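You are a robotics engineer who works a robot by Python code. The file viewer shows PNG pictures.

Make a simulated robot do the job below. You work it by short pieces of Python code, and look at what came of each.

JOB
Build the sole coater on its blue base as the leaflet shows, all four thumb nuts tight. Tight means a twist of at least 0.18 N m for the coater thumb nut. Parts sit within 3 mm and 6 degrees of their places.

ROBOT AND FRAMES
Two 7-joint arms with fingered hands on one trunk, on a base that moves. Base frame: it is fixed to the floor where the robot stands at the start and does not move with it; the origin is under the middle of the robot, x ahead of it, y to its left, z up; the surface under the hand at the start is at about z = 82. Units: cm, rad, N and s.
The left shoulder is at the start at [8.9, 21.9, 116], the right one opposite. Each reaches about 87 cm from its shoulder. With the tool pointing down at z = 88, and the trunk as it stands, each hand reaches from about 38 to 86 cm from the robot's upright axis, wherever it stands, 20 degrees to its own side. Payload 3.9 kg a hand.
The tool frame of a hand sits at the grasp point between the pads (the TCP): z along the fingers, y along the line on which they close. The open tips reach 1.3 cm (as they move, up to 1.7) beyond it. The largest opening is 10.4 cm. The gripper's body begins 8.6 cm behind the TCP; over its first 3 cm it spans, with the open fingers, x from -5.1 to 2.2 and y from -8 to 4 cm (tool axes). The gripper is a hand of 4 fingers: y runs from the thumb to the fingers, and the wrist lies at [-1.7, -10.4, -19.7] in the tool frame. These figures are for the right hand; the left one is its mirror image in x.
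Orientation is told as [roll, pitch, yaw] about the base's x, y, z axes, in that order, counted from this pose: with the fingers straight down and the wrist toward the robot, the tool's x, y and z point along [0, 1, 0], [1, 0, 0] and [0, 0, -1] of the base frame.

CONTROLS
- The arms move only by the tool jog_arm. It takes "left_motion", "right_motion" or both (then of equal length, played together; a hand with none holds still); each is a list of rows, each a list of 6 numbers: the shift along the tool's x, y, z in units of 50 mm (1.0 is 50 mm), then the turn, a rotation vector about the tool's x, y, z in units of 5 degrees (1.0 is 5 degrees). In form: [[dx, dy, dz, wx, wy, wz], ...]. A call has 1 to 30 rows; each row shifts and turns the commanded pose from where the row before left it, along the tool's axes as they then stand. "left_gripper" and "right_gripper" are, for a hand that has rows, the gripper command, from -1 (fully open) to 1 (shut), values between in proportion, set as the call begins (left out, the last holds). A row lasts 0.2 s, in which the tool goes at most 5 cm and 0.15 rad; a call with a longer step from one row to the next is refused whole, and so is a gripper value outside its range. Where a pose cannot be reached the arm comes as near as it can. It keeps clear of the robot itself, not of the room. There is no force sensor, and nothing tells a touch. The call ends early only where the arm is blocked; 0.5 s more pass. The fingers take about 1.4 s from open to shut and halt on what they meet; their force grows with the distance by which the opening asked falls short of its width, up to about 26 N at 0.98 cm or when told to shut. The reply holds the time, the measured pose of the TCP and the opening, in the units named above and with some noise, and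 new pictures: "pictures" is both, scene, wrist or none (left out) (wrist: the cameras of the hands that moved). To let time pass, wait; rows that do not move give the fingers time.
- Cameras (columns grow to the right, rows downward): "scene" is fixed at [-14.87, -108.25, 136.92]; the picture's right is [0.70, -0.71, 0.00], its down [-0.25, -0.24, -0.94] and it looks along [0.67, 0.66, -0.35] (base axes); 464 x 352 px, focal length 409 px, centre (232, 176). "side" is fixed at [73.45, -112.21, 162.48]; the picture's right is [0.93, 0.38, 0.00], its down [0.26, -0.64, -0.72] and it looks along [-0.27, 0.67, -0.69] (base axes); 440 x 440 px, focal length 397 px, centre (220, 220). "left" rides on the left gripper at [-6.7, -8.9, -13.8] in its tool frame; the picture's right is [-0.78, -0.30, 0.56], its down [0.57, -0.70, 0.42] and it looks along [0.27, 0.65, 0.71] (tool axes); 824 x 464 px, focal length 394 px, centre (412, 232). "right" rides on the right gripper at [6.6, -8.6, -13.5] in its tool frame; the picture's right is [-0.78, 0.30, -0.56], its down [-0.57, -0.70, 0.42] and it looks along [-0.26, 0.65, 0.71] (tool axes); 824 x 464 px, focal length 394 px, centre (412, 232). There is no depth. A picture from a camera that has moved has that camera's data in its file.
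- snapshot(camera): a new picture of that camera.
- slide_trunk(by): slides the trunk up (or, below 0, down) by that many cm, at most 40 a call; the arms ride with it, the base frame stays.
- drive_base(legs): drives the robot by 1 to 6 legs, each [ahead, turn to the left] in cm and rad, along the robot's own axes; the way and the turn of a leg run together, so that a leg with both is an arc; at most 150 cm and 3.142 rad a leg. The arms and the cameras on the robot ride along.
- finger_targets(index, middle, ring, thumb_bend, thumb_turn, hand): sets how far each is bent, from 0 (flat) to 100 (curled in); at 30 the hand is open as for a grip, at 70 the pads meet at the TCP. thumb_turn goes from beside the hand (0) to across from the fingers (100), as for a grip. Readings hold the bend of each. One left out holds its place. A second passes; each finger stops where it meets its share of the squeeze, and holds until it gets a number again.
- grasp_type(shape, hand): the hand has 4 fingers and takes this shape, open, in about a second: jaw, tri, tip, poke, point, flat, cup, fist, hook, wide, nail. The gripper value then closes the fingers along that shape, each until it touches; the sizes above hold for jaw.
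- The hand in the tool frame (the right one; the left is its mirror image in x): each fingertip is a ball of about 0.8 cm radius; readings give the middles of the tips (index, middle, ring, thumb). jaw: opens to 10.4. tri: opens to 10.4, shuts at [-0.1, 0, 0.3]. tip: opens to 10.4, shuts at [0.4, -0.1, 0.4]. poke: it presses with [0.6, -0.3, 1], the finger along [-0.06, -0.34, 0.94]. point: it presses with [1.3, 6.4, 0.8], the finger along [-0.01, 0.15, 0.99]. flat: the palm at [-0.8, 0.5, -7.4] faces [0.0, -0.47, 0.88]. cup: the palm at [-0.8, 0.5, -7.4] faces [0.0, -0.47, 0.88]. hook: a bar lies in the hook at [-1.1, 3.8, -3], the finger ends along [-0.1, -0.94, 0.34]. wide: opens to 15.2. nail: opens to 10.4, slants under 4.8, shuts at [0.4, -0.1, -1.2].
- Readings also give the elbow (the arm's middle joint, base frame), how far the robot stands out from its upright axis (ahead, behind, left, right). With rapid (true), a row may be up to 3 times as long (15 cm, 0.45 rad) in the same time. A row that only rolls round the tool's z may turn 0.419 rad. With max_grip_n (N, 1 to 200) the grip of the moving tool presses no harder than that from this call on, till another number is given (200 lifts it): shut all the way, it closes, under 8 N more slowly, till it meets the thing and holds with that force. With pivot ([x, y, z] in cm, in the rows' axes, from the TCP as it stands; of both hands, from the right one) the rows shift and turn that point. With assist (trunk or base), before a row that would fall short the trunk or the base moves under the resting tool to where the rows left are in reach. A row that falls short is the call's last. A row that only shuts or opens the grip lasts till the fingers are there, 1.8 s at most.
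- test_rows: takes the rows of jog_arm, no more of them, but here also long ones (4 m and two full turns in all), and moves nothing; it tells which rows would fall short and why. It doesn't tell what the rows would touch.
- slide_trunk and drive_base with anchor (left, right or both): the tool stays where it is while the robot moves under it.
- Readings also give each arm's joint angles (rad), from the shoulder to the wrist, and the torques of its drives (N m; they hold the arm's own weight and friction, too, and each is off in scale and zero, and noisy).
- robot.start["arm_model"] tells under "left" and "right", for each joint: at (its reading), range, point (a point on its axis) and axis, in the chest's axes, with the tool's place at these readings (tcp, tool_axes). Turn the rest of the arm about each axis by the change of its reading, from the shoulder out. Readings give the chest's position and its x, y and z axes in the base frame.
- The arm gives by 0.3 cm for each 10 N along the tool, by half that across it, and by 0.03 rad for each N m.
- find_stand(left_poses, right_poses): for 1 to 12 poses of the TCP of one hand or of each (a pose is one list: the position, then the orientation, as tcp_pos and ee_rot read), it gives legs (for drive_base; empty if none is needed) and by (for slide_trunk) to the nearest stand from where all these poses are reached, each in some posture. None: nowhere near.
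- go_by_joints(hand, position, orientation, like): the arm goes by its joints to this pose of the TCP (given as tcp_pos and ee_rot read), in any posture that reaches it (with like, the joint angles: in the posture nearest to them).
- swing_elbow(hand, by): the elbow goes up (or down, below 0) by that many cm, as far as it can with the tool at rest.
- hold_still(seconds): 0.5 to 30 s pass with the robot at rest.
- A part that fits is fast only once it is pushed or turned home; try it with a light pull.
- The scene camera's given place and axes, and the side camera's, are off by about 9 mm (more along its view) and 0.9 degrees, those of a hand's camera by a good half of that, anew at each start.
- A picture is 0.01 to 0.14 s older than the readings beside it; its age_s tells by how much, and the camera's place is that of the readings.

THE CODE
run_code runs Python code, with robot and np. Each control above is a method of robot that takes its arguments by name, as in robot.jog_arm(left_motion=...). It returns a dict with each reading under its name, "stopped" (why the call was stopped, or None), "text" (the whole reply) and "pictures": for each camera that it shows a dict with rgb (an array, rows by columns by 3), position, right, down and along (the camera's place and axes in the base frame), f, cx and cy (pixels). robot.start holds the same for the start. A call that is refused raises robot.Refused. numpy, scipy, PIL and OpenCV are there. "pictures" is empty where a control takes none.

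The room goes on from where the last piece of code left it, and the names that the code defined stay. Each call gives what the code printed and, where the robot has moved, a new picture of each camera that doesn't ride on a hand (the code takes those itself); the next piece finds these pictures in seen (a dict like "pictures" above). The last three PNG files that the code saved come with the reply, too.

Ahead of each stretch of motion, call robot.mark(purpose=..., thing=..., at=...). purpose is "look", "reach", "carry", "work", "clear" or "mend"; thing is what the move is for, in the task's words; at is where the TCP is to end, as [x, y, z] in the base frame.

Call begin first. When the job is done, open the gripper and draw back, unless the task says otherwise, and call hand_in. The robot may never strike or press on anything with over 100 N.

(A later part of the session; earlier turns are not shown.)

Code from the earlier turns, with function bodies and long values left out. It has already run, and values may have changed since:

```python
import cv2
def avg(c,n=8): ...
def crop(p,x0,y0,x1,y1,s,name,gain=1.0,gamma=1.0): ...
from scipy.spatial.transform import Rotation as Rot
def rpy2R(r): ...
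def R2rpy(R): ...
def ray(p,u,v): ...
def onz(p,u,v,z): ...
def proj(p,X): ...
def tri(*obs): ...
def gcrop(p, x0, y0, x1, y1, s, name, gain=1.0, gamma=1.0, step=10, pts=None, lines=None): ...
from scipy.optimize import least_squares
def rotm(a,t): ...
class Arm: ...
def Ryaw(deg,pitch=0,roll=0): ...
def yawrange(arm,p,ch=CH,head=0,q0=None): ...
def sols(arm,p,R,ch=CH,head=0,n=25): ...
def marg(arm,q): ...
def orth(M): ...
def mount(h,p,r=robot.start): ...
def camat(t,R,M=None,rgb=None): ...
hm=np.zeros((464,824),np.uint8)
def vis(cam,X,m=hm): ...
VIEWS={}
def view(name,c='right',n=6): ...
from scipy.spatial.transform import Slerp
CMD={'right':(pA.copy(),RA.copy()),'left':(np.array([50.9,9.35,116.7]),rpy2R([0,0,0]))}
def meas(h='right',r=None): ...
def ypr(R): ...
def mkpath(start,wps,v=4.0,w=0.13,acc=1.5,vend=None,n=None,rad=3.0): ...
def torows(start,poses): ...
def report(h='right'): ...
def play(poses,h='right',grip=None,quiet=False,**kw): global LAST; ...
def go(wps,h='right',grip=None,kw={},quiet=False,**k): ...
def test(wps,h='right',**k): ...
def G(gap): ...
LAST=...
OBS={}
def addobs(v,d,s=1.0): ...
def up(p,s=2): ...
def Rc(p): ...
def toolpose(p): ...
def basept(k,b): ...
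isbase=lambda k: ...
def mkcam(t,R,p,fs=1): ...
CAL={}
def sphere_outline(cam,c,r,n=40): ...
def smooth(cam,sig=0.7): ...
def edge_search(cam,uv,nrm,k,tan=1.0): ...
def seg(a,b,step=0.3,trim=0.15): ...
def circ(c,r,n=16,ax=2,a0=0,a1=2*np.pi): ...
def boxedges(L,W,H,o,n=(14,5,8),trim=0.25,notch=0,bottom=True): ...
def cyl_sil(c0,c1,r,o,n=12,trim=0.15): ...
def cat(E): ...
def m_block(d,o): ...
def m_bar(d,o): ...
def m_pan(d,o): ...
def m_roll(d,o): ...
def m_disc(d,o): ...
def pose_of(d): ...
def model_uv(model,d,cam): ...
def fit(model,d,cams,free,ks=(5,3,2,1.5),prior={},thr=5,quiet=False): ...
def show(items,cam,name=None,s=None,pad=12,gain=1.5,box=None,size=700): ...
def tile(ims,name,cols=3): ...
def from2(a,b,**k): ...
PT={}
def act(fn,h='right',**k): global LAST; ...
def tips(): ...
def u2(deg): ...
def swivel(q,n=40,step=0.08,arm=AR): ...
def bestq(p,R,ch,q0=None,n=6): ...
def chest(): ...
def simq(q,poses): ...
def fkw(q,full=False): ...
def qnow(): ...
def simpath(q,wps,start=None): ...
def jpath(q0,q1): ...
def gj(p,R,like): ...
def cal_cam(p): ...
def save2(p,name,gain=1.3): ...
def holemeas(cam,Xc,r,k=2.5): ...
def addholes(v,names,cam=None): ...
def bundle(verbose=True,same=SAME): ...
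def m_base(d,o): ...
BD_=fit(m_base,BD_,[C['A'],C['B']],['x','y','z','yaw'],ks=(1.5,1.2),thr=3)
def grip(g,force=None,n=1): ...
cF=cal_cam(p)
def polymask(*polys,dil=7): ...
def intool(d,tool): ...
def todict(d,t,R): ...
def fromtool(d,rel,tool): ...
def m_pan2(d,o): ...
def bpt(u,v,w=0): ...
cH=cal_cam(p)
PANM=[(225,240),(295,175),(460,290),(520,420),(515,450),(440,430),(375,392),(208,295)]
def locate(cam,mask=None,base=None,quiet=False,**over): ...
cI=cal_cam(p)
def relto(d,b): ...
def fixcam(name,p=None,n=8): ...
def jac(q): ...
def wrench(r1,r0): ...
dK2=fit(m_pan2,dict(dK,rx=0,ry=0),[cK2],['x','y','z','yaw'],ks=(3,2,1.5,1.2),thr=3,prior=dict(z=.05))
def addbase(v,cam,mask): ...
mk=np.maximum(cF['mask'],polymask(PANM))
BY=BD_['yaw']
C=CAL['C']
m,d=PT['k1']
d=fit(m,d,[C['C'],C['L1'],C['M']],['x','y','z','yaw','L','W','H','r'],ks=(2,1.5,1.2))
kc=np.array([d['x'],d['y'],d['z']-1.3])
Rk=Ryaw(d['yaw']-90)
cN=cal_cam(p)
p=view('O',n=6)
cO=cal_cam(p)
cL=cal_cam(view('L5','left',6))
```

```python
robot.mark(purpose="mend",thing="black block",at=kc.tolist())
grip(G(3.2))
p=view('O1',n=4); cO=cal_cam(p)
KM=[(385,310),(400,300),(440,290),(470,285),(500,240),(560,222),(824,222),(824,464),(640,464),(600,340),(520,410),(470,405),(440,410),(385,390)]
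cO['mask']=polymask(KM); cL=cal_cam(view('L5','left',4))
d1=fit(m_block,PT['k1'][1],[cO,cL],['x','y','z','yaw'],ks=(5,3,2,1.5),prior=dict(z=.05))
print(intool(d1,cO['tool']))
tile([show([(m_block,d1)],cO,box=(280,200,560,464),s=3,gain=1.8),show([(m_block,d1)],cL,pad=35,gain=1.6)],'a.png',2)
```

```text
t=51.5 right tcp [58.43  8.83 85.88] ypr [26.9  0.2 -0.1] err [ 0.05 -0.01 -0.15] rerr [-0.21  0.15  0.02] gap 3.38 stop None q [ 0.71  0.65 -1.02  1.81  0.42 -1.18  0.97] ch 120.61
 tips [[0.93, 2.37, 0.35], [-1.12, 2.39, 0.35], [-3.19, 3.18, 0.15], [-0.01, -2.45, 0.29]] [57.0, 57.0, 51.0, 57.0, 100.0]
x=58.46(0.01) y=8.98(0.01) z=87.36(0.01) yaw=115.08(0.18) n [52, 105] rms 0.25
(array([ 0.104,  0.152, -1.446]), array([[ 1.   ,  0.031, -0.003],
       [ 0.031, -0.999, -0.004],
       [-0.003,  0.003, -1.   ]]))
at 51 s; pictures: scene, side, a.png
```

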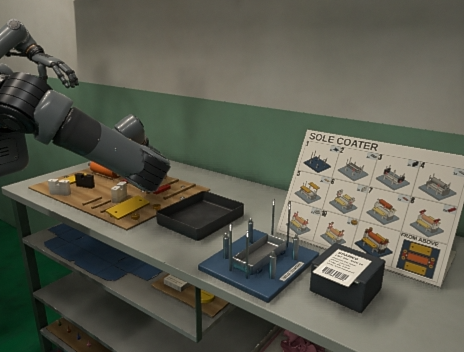

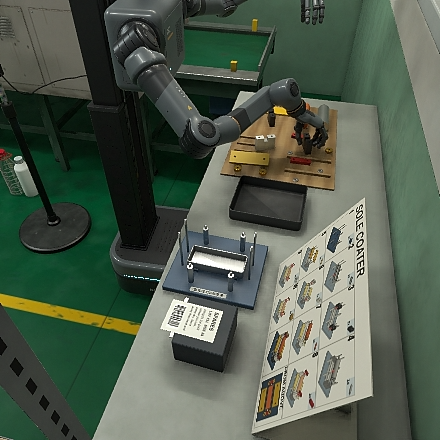

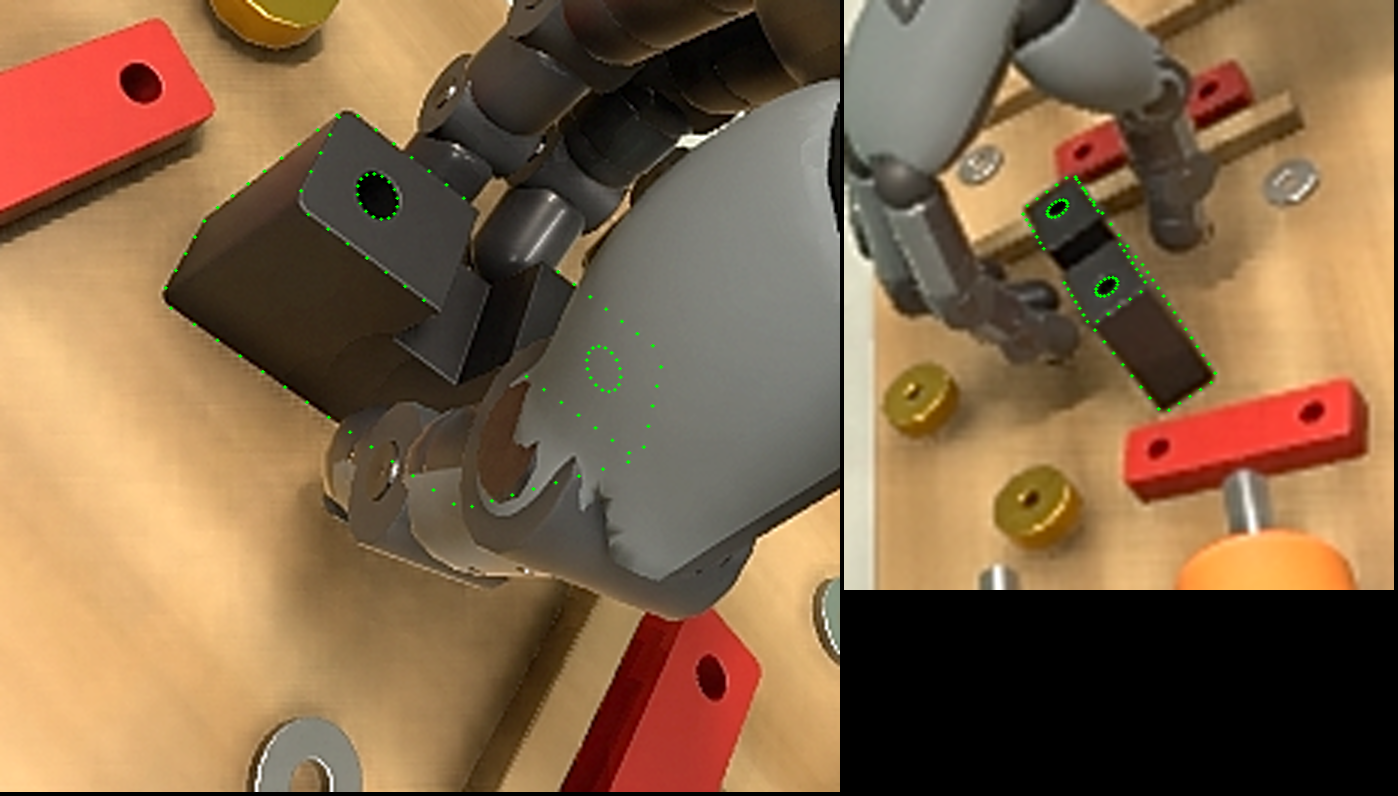

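```python
c,R=CMD['right']; Rk=Ryaw(25.3)
play([(c+R@np.array([0.05,0.17,0]),Rk)],quiet=True)
grip(1,7)
p=view('O2',n=6); cO=cal_cam(p); cL=cal_cam(view('L5','left',6))
KM=[(385,330),(392,305),(430,298),(465,285),(500,240),(560,222),(824,222),(824,464),(640,464),(600,340),(520,395),(470,385),(440,385),(390,365)]
cO['mask']=polymask(KM)
d2=fit(m_block,dict(d1,rx=0,ry=0),[cO,cL],['x','y','z','yaw','rx','ry'],ks=(5,3,2,1.5))
print(intool(d2,cO['tool']))
tile([show([(m_block,d2)],cO,box=(280,200,560,464),s=3,gain=1.8),show([(m_block,d2)],cL,pad=35,gain=1.6)],'a.png',2)
```

```text
t=53.6 right tcp [58.43  8.91 86.05] ypr [25.4  0.2 -0.1] err [-0.08 -0.05  0.02] rerr [-0.18  0.11  0.08] gap 1.65 stop None q [ 0.71  0.64 -1.02  1.8   0.4  -1.2   1.  ] ch 120.61
 tips [[0.82, 1.61, 0.47], [-1.13, 1.35, 0.38], [-3.0, 1.14, 0.15], [-0.04, -1.73, 0.27]] [64.0, 65.0, 66.0, 63.0, 100.0]
x=58.24(0.01) y=8.85(0.01) z=87.40(0.01) yaw=109.90(0.17) rx=-0.13(0.12) ry=-0.01(0.12) n [52, 96] rms 0.21
(array([ 0.065, -0.172, -1.417]), array([[ 0.995,  0.095, -0.002],
       [ 0.095, -0.995, -0.006],
       [-0.003,  0.006, -1.   ]]))
at 54 s; pictures: scene, side, a.png
```

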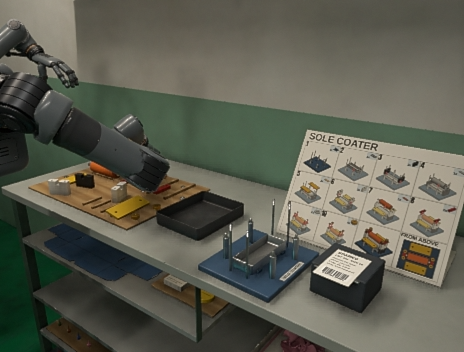

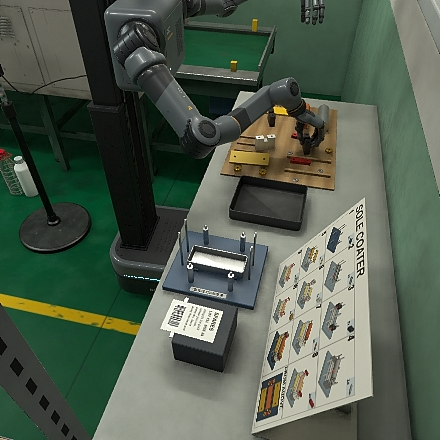

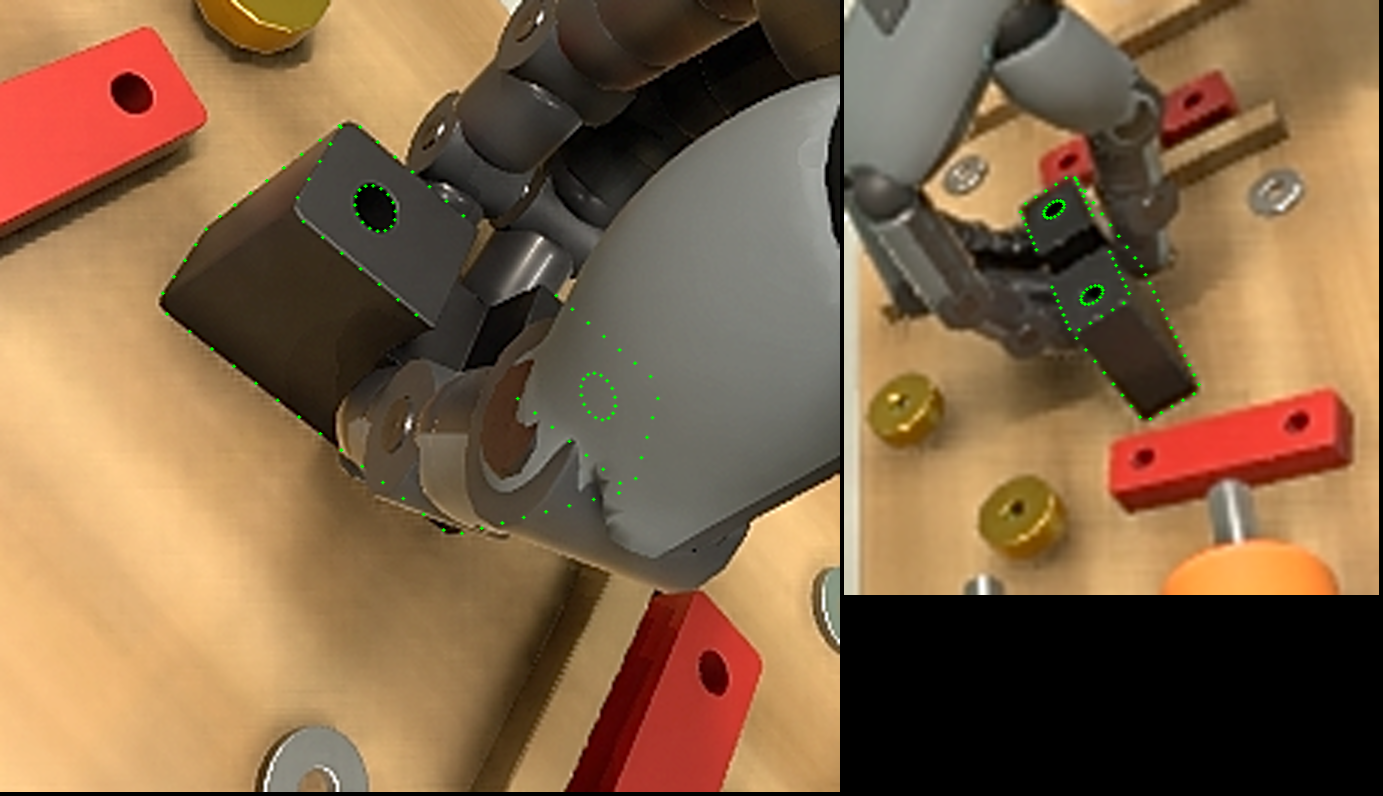

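```python
def refine_cam(cam,items,sp=.06,sr=.08,quiet=False):
    t0,R0_=np.array(cam['position']),Rc(cam); piv=cam['tool'][0] if 'tool' in cam else t0
    def grp(d,o):
        ow=o+piv; E=[]
        for m,e in items:
            t,R=pose_of(e); Pm,Tm,v=m(e,R.T@(ow-t)); E.append((Pm@R.T+t-piv,Tm@R.T,v))
        return cat(E)
    g=fit(grp,dict(x=piv[0],y=piv[1],z=piv[2],rx=0,ry=0,yaw=0),[cam],['x','y','z','rx','ry','yaw'],ks=(3,2,1.5,1.2),thr=4,prior=dict(x=sp,y=sp,z=sp,rx=sr,ry=sr,yaw=sr),quiet=True)
    t,R=pose_of(g); c=dict(cam); f=lambda x:R.T@(x-t)+piv
    c['position']=f(t0); Rn=R.T@R0_; c.update(right=Rn[:,0],down=Rn[:,1],along=Rn[:,2])
    if 'tool' in cam: c['tool']=(f(cam['tool'][0]),R.T@cam['tool'][1])
    if not quiet: print('cam shift',(piv-t).round(2),np.round([-g['rx'],-g['ry'],-g['yaw']],2))
    return c
for k in PT:
    m,d=PT[k]
    if k in('pan','k1'): continue
    cams=[C[v] for v in('C','L1','D','M')]
    PT[k]=(m,fit(m,d,cams,['x','y','z']+(['yaw'] if 'yaw' in d else []),ks=(1.5,1.2),prior=dict(z=.03),quiet=True))
LEFTCAM=refine_cam(cL,[PT[k] for k in('h1','h2','k2','y2','y1','r2')],sp=.1)
def leftcam(n=6):
    c=dict(LEFTCAM); c.pop('_sm',None); c['mask']=None; c['rgb']=avg('left',n)['rgb']; return c
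robot.mark(purpose="carry",thing="black block",at=bpt(8.7,0,4.8).tolist())
c,R=CMD['right']; REL=intool(d2,cO['tool'])
go([(c+[0,0,7],R)],v=1.5)
p=view('O3',n=8); cO=cal_cam(p); cO['mask']=polymask(KM)
cO=refine_cam(cO,[PT[k] for k in('r2','ro','rs','n4','n3')]); cL=leftcam()
d3=fit(m_block,fromtool(d2,REL,cO['tool']),[cO,cL],['x','y','z','yaw','rx','ry'],ks=(4,3,2,1.5,1.2))
print(intool(d3,cO['tool']))
d4=fit(m_block,d3,[cO],['x','y','z','yaw','rx','ry'],ks=(1.5,1.2)); print(intool(d4,cO['tool'])[0])
tile([show([(m_block,d3)],cO,box=(280,200,560,464),s=3,gain=1.8),show([(m_block,d3)],cL,pad=35,gain=1.6)],'a.png',2)
```

```text
cam shift [ 0.09 -0.01  0.02] [ 0.06  0.04 -0.04]
t=55.1 right tcp [58.41  9.07 92.97] ypr [25.4  0.1 -0.1] err [-0.1   0.11 -0.06] rerr [-0.08  0.03  0.08] gap 1.57 stop None q [ 0.79  0.68 -0.95  1.91  0.52 -1.34  0.98] ch 120.77
cam shift [ 0.11 -0.04  0.09] [-0.01 -0.03  0.03]
x=58.38(0.01) y=8.94(0.01) z=94.49(0.01) yaw=109.71(0.16) rx=-0.20(0.12) ry=0.74(0.12) n [52, 98] rms 0.22
(array([ 0.082, -0.171, -1.374]), array([[ 0.995,  0.099,  0.013],
       [ 0.099, -0.995, -0.004],
       [ 0.012,  0.005, -1.   ]]))
x=58.31(0.05) y=8.94(0.01) z=94.58(0.05) yaw=109.62(0.32) rx=-0.36(0.20) ry=0.90(0.15) n [52] rms 0.18
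[ 0.113 -0.235 -1.466]
at 55 s; pictures: scene, side, a.png
```

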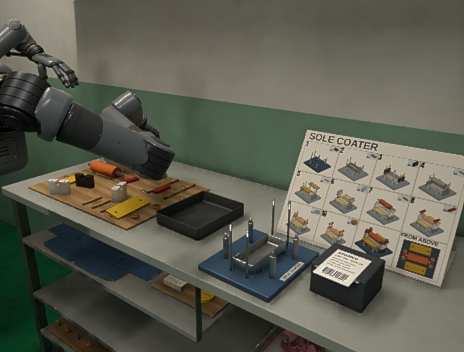

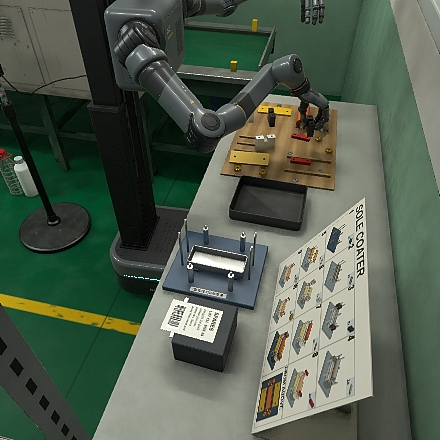

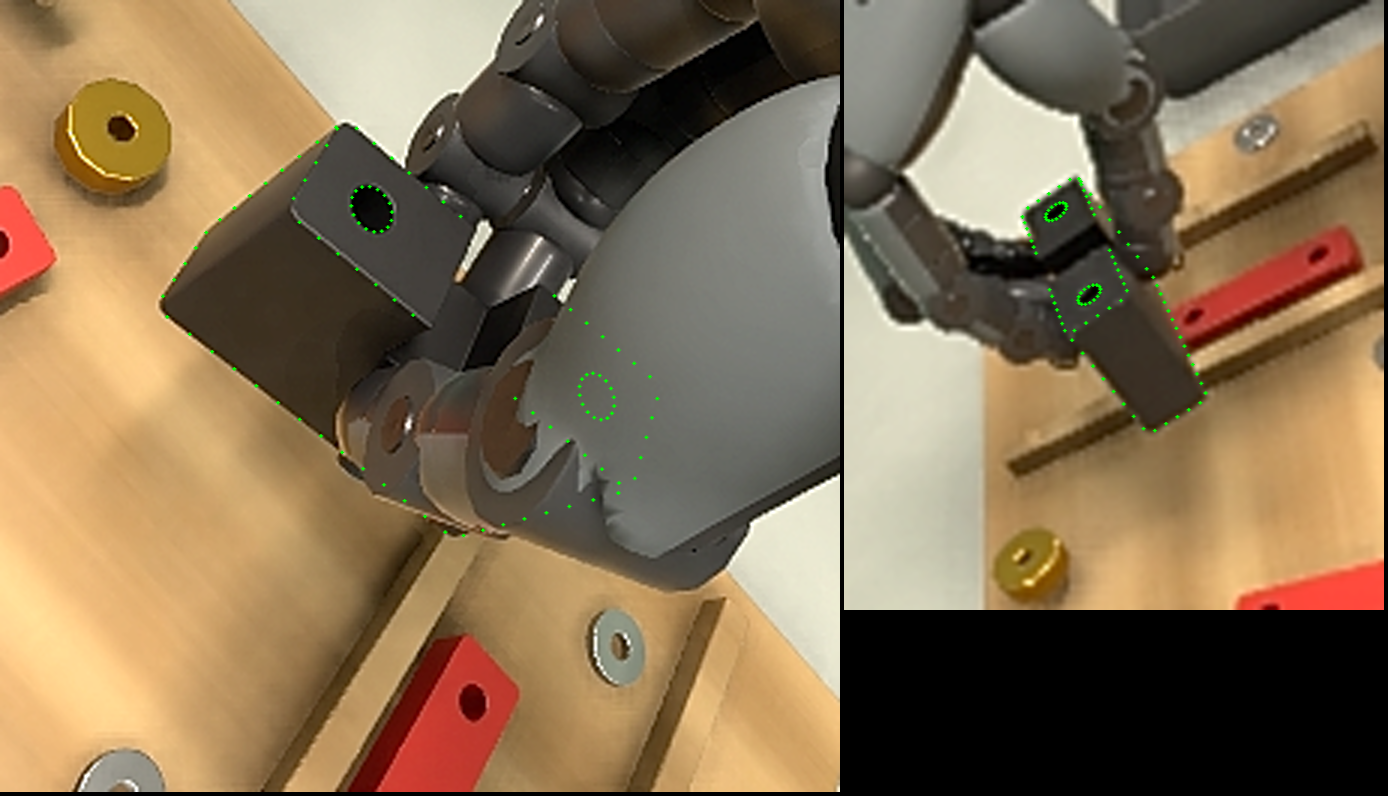

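```python
REL=intool(d3,cO['tool'])
def toolfor(rel,t,R):
    Rt=R@rel[1].T; return t-Rt@rel[0],Rt
def goal(b,u,v,w,yaw):
    t,R=pose_of(b); return t+R@np.array([u,v,w],float),R@Rot.from_euler('z',yaw,degrees=True).as_matrix()
HK=4.45
tg=toolfor(REL,*goal(BD_,8.7,0,11.8+HK+.6,90)); print(tg[0],ypr(tg[1]))
W=[((58,-20,99),Ryaw(15)),(tg[0]+[0,8,1.2],tg[1]),(tg[0]+[0,0,1.2],tg[1],2),(tg[0],tg[1],1)]
print(simpath(qnow(),W,CMD['right'])[0])
go(W)
p=view('P1',n=8); cP=cal_cam(p); 
def hull_mask(model,d,cam,dil=5):
    uv=model_uv(model,d,cam)[0]; return polymask(cv2.convexHull(uv.astype(np.float32))[:,0],dil=dil)
HAND=[(385,330),(392,305),(430,298),(415,255),(418,235),(445,195),(470,170),(520,155),(530,143),(560,142),(610,155),(680,185),(824,255),(824,464),(640,464),(600,340),(520,395),(470,385),(440,385),(390,365)]
dP=fromtool(d3,REL,cP['tool']); cP['mask']=polymask(KM)
PANB=lambda b:todict(dK2,*goal(b,0.1,0.08,2.42,0))
mk=polymask(HAND)|hull_mask(m_block,dP,cP)|hull_mask(m_pan2,PANB(BD_),cP)
bP=locate(cP,mk)
dP2=fit(m_block,dP,[cP],['x','y','z','yaw','rx','ry'],ks=(2,1.5,1.2),prior=dict(x=.05,y=.05,z=.02,yaw=.3,rx=.3,ry=.3))
def holes(d,b,H,S=4.6):
    t,R=intool(d,pose_of(b)); return np.array([t+R@[s*S/2,0,-H] for s in(1,-1)]),Rot.from_matrix(R).as_euler('xyz',degrees=True)
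print(holes(dP,bP,HK),holes(dP2,bP,HK))
show([(m_block,dP2),(m_base,bP)],cP,'a.png',box=(60,130,560,464),s=3,gain=1.6)
```

```text
[ 58.302 -51.399  99.055] [12.588  0.243  0.724]
err 0.000 marg 0.24 q2max 1.58 q6max -0.91 end [-0.44  1.39  0.5   1.65  1.55 -1.02 -0.17] elb [ 14. -49. 117.]
t=59.4 right tcp [ 58.41 -51.47  99.  ] ypr [12.4  0.3  0.6] err [ 0.11 -0.07 -0.05] rerr [-0.1   0.02 -0.15] gap 1.6 stop None q [-0.41  1.36  0.5   1.65  1.52 -1.05 -0.16] ch 120.69
x=49.42(0.01) y=-52.47(0.01) z=83.48(0.02) yaw=6.89(0.04) rx=-0.04(0.04) ry=0.03(0.06) n [185] rms 0.16
x=58.14(0.02) y=-51.52(0.01) z=100.38(0.02) yaw=96.69(0.22) rx=-0.42(0.13) ry=-0.78(0.13) n [51] rms 0.27
(array([[ 8.764,  2.227, 12.444],
       [ 8.751, -2.373, 12.448]]), array([ 0.027,  0.04 , 89.834])) (array([[ 8.799,  2.244, 12.49 ],
       [ 8.782, -2.355, 12.425]]), array([-0.453, -0.818, 89.799]))
at 59 s; pictures: scene, side, a.png
```

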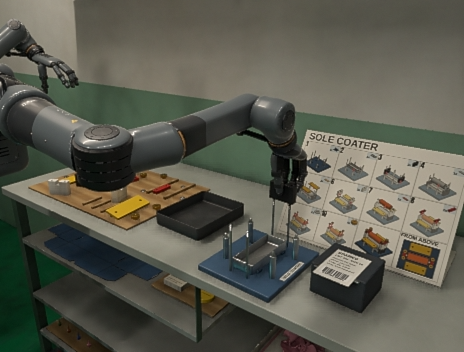

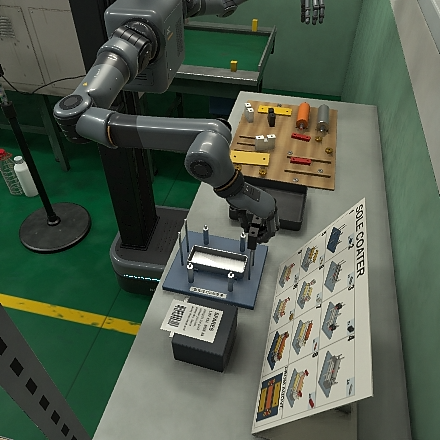

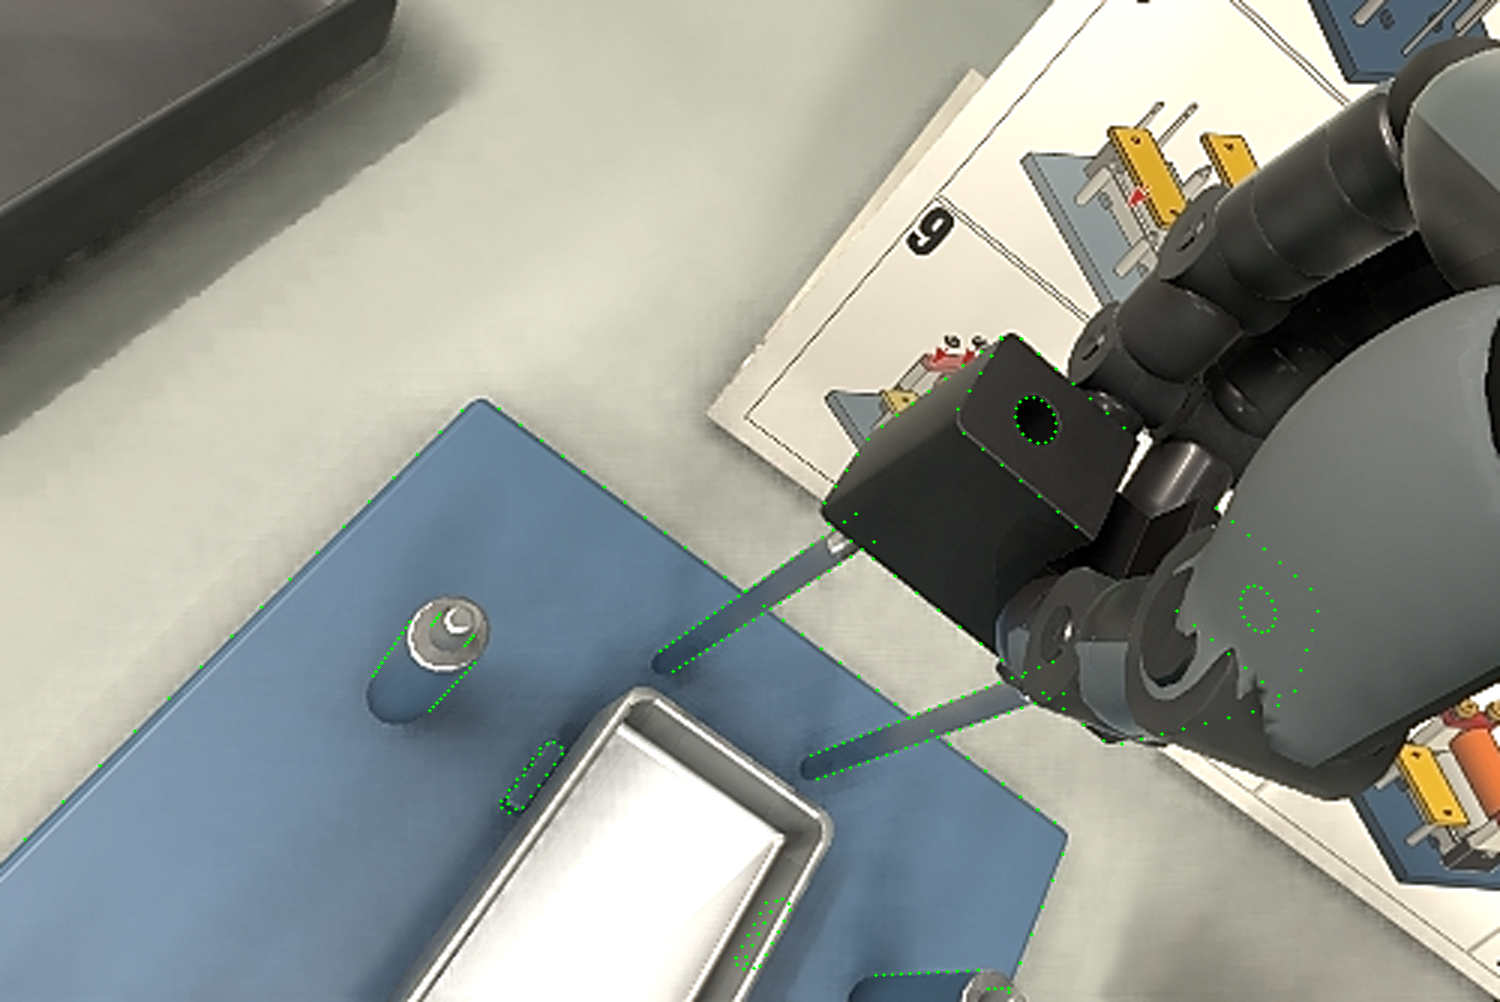

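```python
def corrected(cam,rel,gt):
    T=toolfor(rel,*gt); t,R=cam['tool']; c,Rc_=CMD['right']
    return c+T[0]-t,T[1]@R.T@Rc_
def look_held(name,model,d,rel,extra=(),pr=.3,n=8,handmask=None,partmask=None,**over):
    p=view(name,n=n); c=cal_cam(p); e=fromtool(d,rel,c['tool']); c['mask']=polymask(KM) if partmask is None else partmask
    mk=(polymask(HAND) if handmask is None else handmask)|hull_mask(model,e,c)
    for m_,d_ in extra: mk=mk|hull_mask(m_,d_,c,3)
    b=locate(c,mk,quiet=True,**over)
    e2=fit(model,e,[c],['x','y','z','yaw','rx','ry'],ks=(2,1.5,1.2),prior=dict(x=.1,y=.1,z=.02,yaw=pr,rx=pr,ry=pr),quiet=True)
    return c,b,e2,intool(e2,c['tool'])
REL=intool(dP2,cP['tool'])
T=corrected(cP,REL,goal(bP,8.7,0,11.8+HK+.25,90))
go([T],v=.3)
PLACED=[(m_pan2,PANB(BD_))]
cP,bP,dP2,REL=look_held('P2',m_block,dP2,REL,PLACED); print(holes(dP2,bP,HK),REL[0])
show([(m_block,dP2),(m_base,bP)],cP,'a.png',box=(260,200,480,400),s=5,gain=1.6)
```

```text
t=60.2 right tcp [ 58.1  -51.38  98.74] ypr [12.7  0.8 -0.3] err [-0.12 -0.07  0.09] rerr [-0.3  -0.04 -0.06] gap 1.6 stop None q [-0.42  1.36  0.49  1.66  1.5  -1.04 -0.16] ch 120.69
(array([[ 8.578,  2.394, 12.024],
       [ 8.589, -2.206, 12.023]]), array([-0.398, -0.019, 90.141])) [ 0.041 -0.2   -1.389]
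at 60 s; pictures: scene, side, a.png
```

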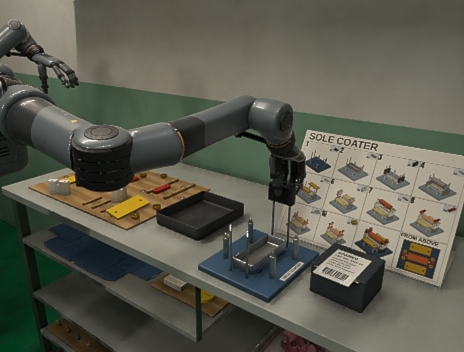

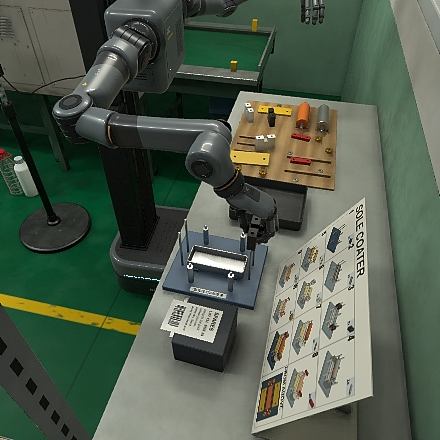

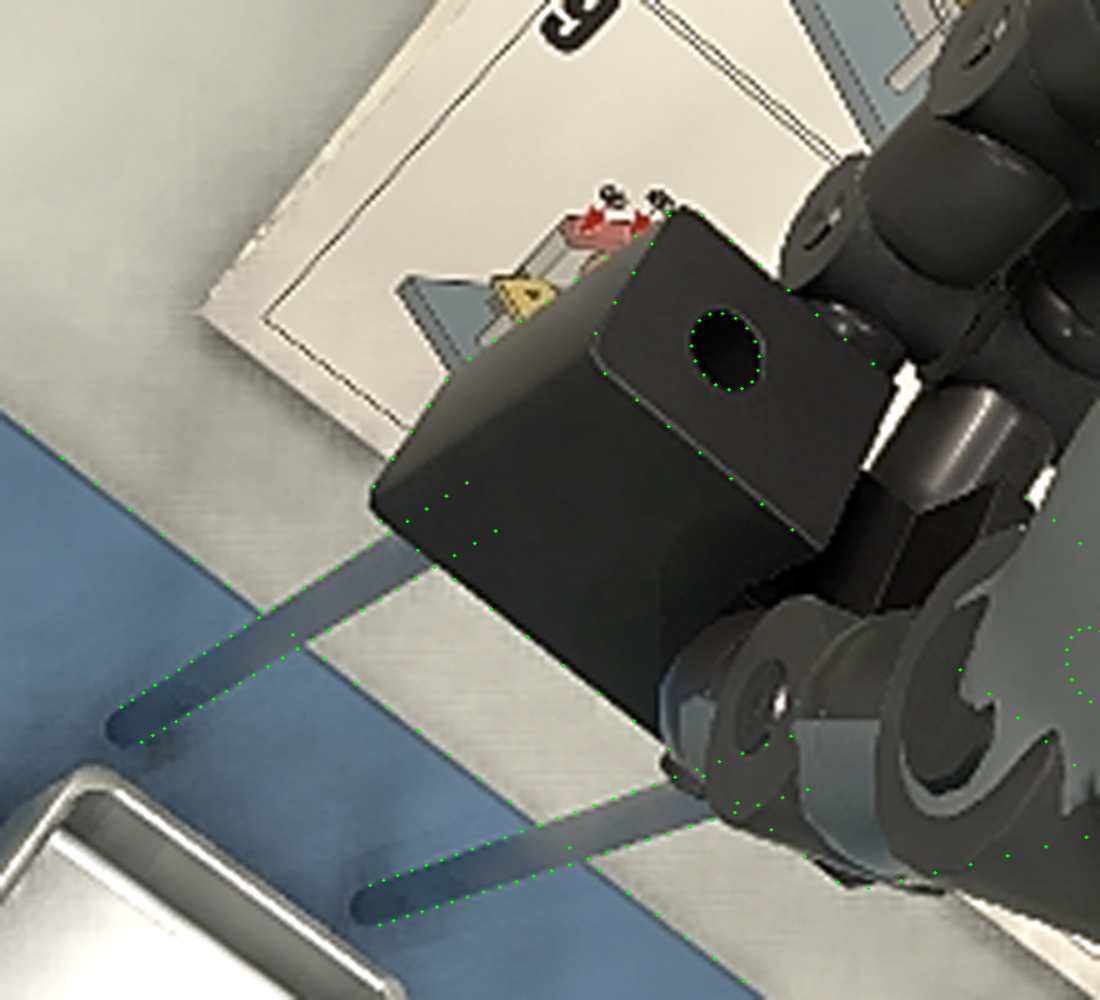

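```python
def camin(cam,b):
    t,R=pose_of(b); t0,R0_=pose_of(BD_); A=R0_@R.T; c=dict(cam); c['position']=t0+A@(cam['position']-t)
    for k in('right','down','along'): c[k]=A@cam[k]
    c['tool']=(t0+A@(cam['tool'][0]-t),A@cam['tool'][1]); return c
c1=cal_cam(VIEWS['P1']);c2=cal_cam(VIEWS['P2'])
X=CAL['pts']; LF=np.array([X[k] for k in X if k.startswith('lf') or k in('g00','g10')]); lc=LF.mean(0); ln=np.linalg.svd(LF-lc)[2][2]; print((LF-lc)@ln)
def onplane(cam,u,v,p0,n):
    o,d=ray(cam,u,v); return o+d*((p0-o)@n)/(d@n)
g1=cv2.cvtColor(c1['rgb'],cv2.COLOR_RGB2GRAY);g2=cv2.cvtColor(c2['rgb'],cv2.COLOR_RGB2GRAY)
mL=polymask([(305,265),(410,135),(470,10),(560,10),(600,100),(500,150),(440,185),(385,235),(330,285)],[(455,385),(560,420),(600,345),(640,460),(560,460)],dil=1)
mB=polymask([(70,430),(215,258),(300,320),(420,400),(400,464),(70,464)],dil=1)
pts=[];Xs=[]
for mm,pl in((mL,(lc,ln)),):
    f=cv2.goodFeaturesToTrack(g1,80,.03,6,mask=mm)[:,0]; pts+=list(f); Xs+=[onplane(c1,*(q+.5),*pl) for q in f]
for q,z in(((209.5,340),89.08),((219.5,264),83.58),((414,408),83.58),((273,361),86.0),((335,404),86.0),((282,350),83.6),((331,386),83.6),((193,364),83.7)):
    pts.append(np.float32(q)); Xs.append(onz(c1,q[0]+.5,q[1]+.5,z))
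pts=np.float32(pts);Xs=np.array(Xs); pr=np.float32(proj(c2,Xs)-.5)
q2,st,er=cv2.calcOpticalFlowPyrLK(g1,g2,pts,pr.copy(),winSize=(13,13),maxLevel=1,flags=cv2.OPTFLOW_USE_INITIAL_FLOW)
piv=c2['tool'][0]
def rs(x):
    R=Rot.from_rotvec(x[3:]).as_matrix(); return (proj(c2,(Xs-piv-x[:3])@R+piv)-.5-q2)[st[:,0]>0].ravel()
s=least_squares(rs,np.zeros(6),loss='soft_l1',f_scale=.2); print(s.x[:3],np.degrees(s.x[3:]),np.median(abs(s.fun)))
print('true motion',piv+s.x[:3]-c1['tool'][0],'cmd',CMD['right'][0]-tg[0],'read',piv-c1['tool'][0])
b1=locate(c1,mk); b2=locate(c2,mk); print('by base',camin(c2,b2)['tool'][0]-camin(c1,b1)['tool'][0])
for nm in('P1','P2'): print(VIEWS[nm]['read']['right_joint angles'],VIEWS[nm]['read']['chest position'],fkw(np.array(VIEWS[nm]['read']['right_joint angles']))[0])
```

```text
[ 0.083 -0.097  0.012 -0.011  0.002 -0.005  0.02  -0.005  0.015 -0.028 -0.009  0.023]
[-0.04   0.07  -0.145] [0.05  0.064 0.046] 0.06925652136820304
true motion [-0.208  0.142 -0.426] cmd [-0.078  0.091 -0.408] read [-0.168  0.072 -0.28 ]
x=49.42(0.01) y=-52.47(0.01) z=83.48(0.02) yaw=6.89(0.04) rx=-0.04(0.04) ry=0.03(0.06) n [185] rms 0.16
x=49.48(0.01) y=-52.55(0.00) z=83.62(0.02) yaw=6.87(0.04) rx=-0.04(0.04) ry=-0.02(0.06) n [179] rms 0.14
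by base [-0.209  0.159 -0.427]
[-0.412, 1.358, 0.499, 1.649, 1.515, -1.051, -0.162] [-0.04, 0.02, 120.69] [ 58.248 -51.368  99.133]
[-0.424, 1.358, 0.494, 1.665, 1.497, -1.044, -0.157] [-0.04, 0.03, 120.69] [ 58.04  -51.241  98.705]
at 60 s; pictures: none, as the robot has not moved
```

```python
TRK=[]
def trk(c,b):
    t,R=camin(c,b)['tool']; e=t-CMD['right'][0]; r=np.degrees(Rot.from_matrix(R@CMD['right'][1].T).as_rotvec()); TRK.append((CMD['right'],t,R,LAST)); print('true-cmd',e.round(3),r.round(2))
trk(cP,bP)
T=corrected(cP,REL,goal(bP,8.7,0,11.8+HK+.12,90))
T=(T[0]-0.2*(T[0]-CMD['right'][0])*[1,1,0],T[1])
go([T],v=.3)
cP,bP,dP2,REL=look_held('P3',m_block,dP2,REL,PLACED); print(holes(dP2,bP,HK),REL[0]); trk(cP,bP); print(LAST['right_joint torques'])
```

```text
true-cmd [-0.068  0.004  0.015] [-0.17 -0.02 -0.06]
t=60.8 right tcp [ 58.29 -51.42  98.47] ypr [12.7  1.3  0.3] err [-0.05 -0.05 -0.07] rerr [0.34 0.16 0.07] gap 1.6 stop None q [-0.41  1.36  0.48  1.65  1.51 -1.05 -0.17] ch 120.69
(array([[ 8.691,  2.251, 12.006],
       [ 8.701, -2.348, 11.953]]), array([ 0.131, -0.661, 90.129])) [ 0.035 -0.208 -1.397]
true-cmd [-0.016 -0.09   0.066] [0.26 0.04 0.13]
[6.71, 13.89, 10.73, 2.02, -0.49, 0.89, 0.1]
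at 61 s; pictures: scene, side
```

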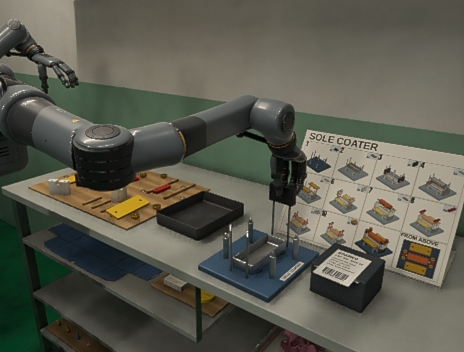

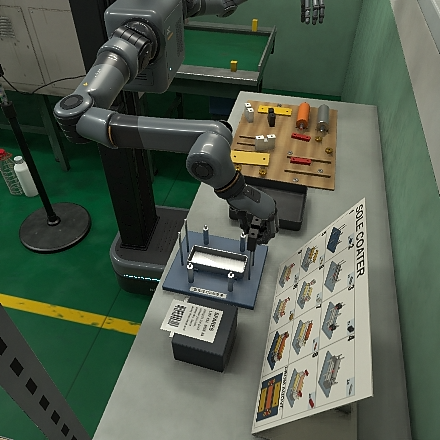

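```python
c,R=CMD['right']; r0=LAST
go([(c+[0,0,-.9],R)],v=.25)
cP,bP,dP2,REL2=look_held('P4',m_block,dP2,REL,PLACED,pr=1); print(holes(dP2,bP,HK),REL2[0]); trk(cP,bP); print(LAST['right_joint torques'],wrench(LAST,r0)[0])
show([(m_block,dP2),(m_base,bP)],cP,'a.png',box=(260,200,480,400),s=4,gain=1.6)
```

```text
t=62.1 right tcp [ 58.32 -51.46  97.78] ypr [12.7  1.3  0.2] err [-0.02 -0.09  0.14] rerr [0.23 0.14 0.07] gap 1.6 stop None q [-0.4   1.35  0.46  1.64  1.5  -1.03 -0.17] ch 120.69
(array([[ 8.693,  2.257, 11.194],
       [ 8.692, -2.343, 11.128]]), array([ 0.219, -0.814, 89.991])) [ 0.038 -0.21  -1.401]
true-cmd [-0.01  -0.099  0.144] [0.26 0.06 0.09]
[6.49, 13.25, 11.29, 2.27, -0.63, 1.01, 0.11] [ 6.821 -1.867 -0.892  0.45   1.395  0.51 ]
at 62 s; pictures: scene, side, a.png
```

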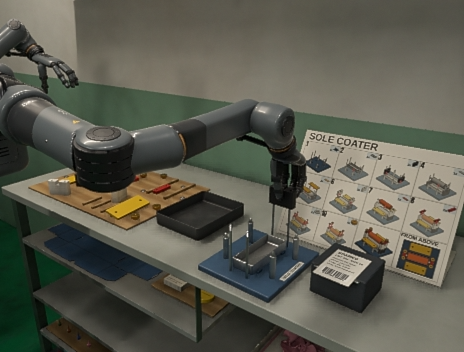

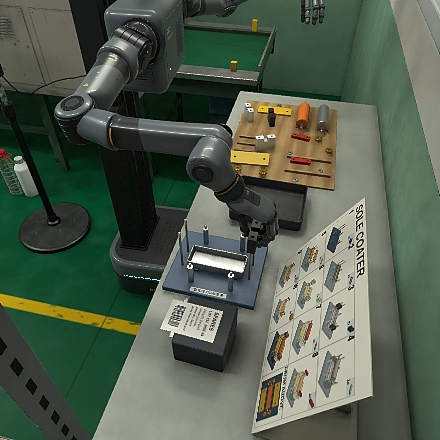

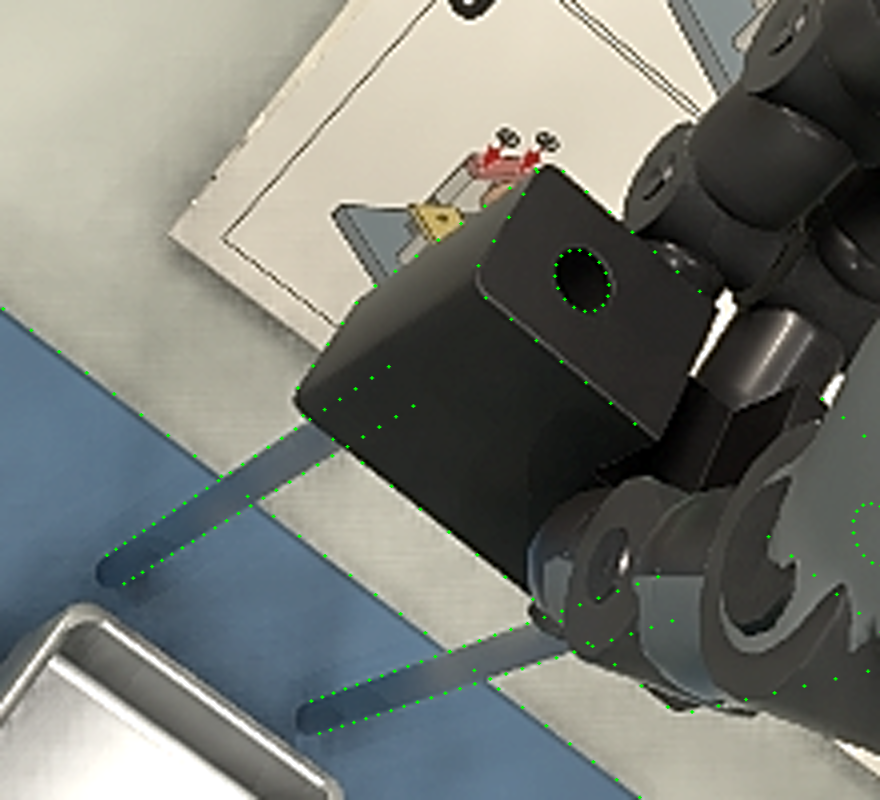

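```python
T=corrected(cP,REL2,goal(bP,8.7,0,1.5+HK,90)); c,R=CMD['right']
Rm=Slerp([0,1],Rot.from_matrix([R,T[1]]))(.6).as_matrix()
T=(T[0]*[1,1,1]-0.4*(T[0]-c)*[1,1,0],Rm); print(T[0]-c); r0=LAST
go([((T[0][0],T[0][1],c[2]-2.0),Rm,.6),(T[0],Rm,1.0)])
cP,bP,dP2,REL3=look_held('P5',m_block,dP2,REL2,PLACED,pr=1); print(holes(dP2,bP,HK),REL3[0]); trk(cP,bP); print(LAST['right_joint torques'],wrench(LAST,r0)[0])
a=show([(m_block,dP2),(m_base,bP)],cP,box=(200,120,620,420),s=2,gain=1.6)
tile([a,gcrop(avg('side',4),215,195,295,285,7,None,1.6,.8,0)],'a.png',2)
```

```text
[-0.012  0.049 -9.66 ]
t=64.9 right tcp [ 58.3  -51.36  87.88] ypr [12.7  1.2 -0.4] err [-0.03 -0.04 -0.1 ] rerr [0.09 0.13 0.02] gap 1.6 stop None q [-0.32  1.26  0.22  1.58  1.41 -0.86 -0.22] ch 120.71
(array([[ 8.651,  2.28 ,  1.455],
       [ 8.656, -2.32 ,  1.456]]), array([ 0.016,  0.009, 90.061])) [ 0.038 -0.22  -1.404]
true-cmd [-0.052 -0.081  0.095] [0.1  0.2  0.11]
[7.66, 13.82, 10.44, 2.71, -0.55, 0.96, 0.01] [-8.928  0.384  2.664 -0.145 -1.568 -0.48 ]
at 65 s; pictures: scene, side, a.png
```

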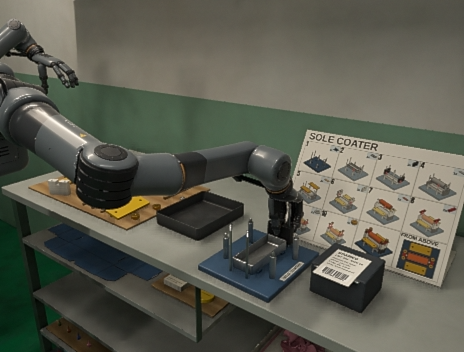

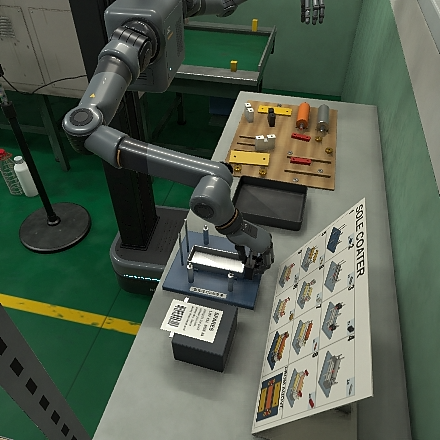

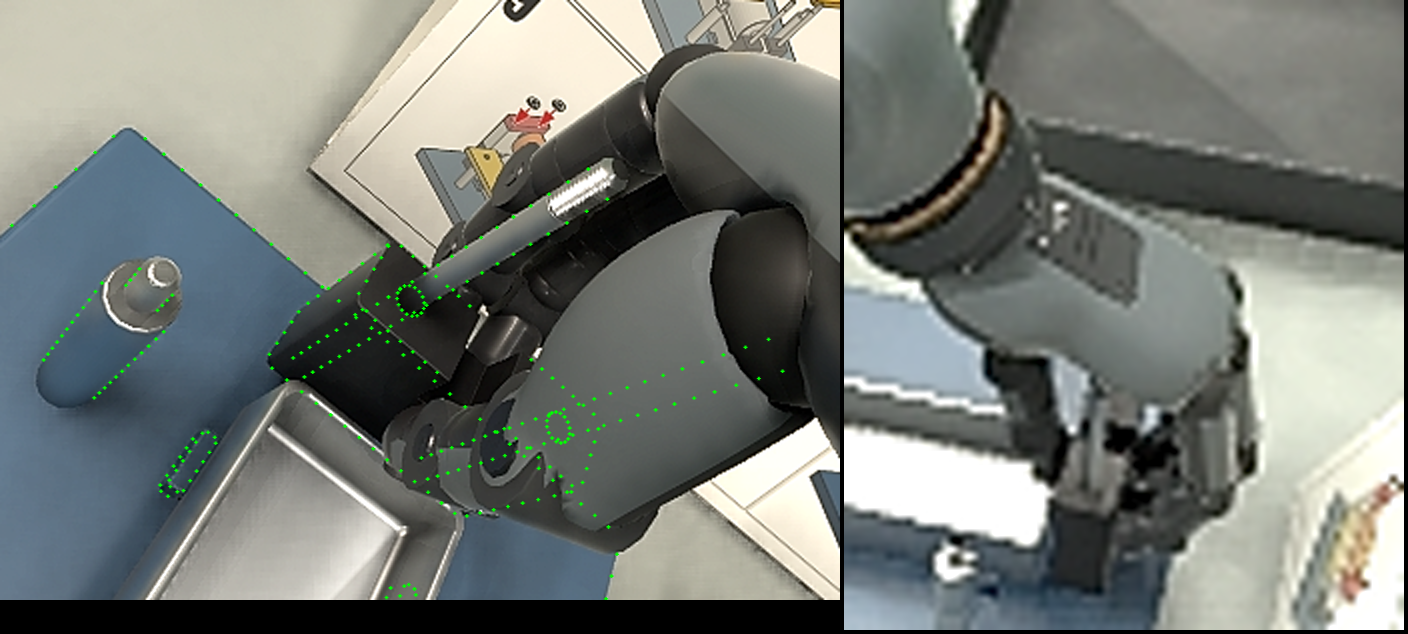

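```python
c,R=CMD['right']
d=PT['k2'][1]; kc=np.array([d['x'],d['y'],d['z']-1.35]); Rk=Ryaw(d['yaw']-90)
W=[((c[0],c[1],98.5),R,2.5),((56,-35,99),Ryaw(15)),((48,5,96),Rk),(kc+[0,0,6.5],Rk)]
print(simpath(qnow(),W+[(kc,Rk)],CMD['right'])[0])
robot.mark(purpose="clear",thing="black block",at=[c[0],c[1],98.5])
grip(G(4.2))
p=view('P6',n=4); cP=cal_cam(p); bP=locate(cP,polymask(HAND)|hull_mask(m_pan2,PANB(BD_),cP)|hull_mask(m_block,dP2,cP,25),quiet=True)
K1=todict(dP2,*goal(BD_,8.7,0,HK,90))
show([(m_block,todict(dP2,*goal(bP,8.7,0,HK,90))),(m_base,bP)],cP,'a.png',box=(200,120,620,420),s=3,gain=1.8)
```

```text
err 0.000 marg 0.03 q2max 1.57 q6max -0.88 end [ 0.82  0.31 -1.35  1.86  0.21 -1.52  1.42] elb [ 35. -19. 102.]
t=66.2 right tcp [ 58.27 -51.32  87.85] ypr [12.7  1.2 -0.5] err [-0.06 -0.   -0.13] rerr [0.04 0.12 0.02] gap 3.9 stop None q [-0.32  1.26  0.22  1.58  1.4  -0.86 -0.21] ch 120.71
 tips [[0.94, 2.93, 0.36], [-1.11, 2.87, 0.42], [-3.24, 2.85, -0.02], [-0.07, -3.03, 0.36]] [54.0, 54.0, 54.0, 55.0, 100.0]
at 66 s; pictures: scene, side, a.png
```

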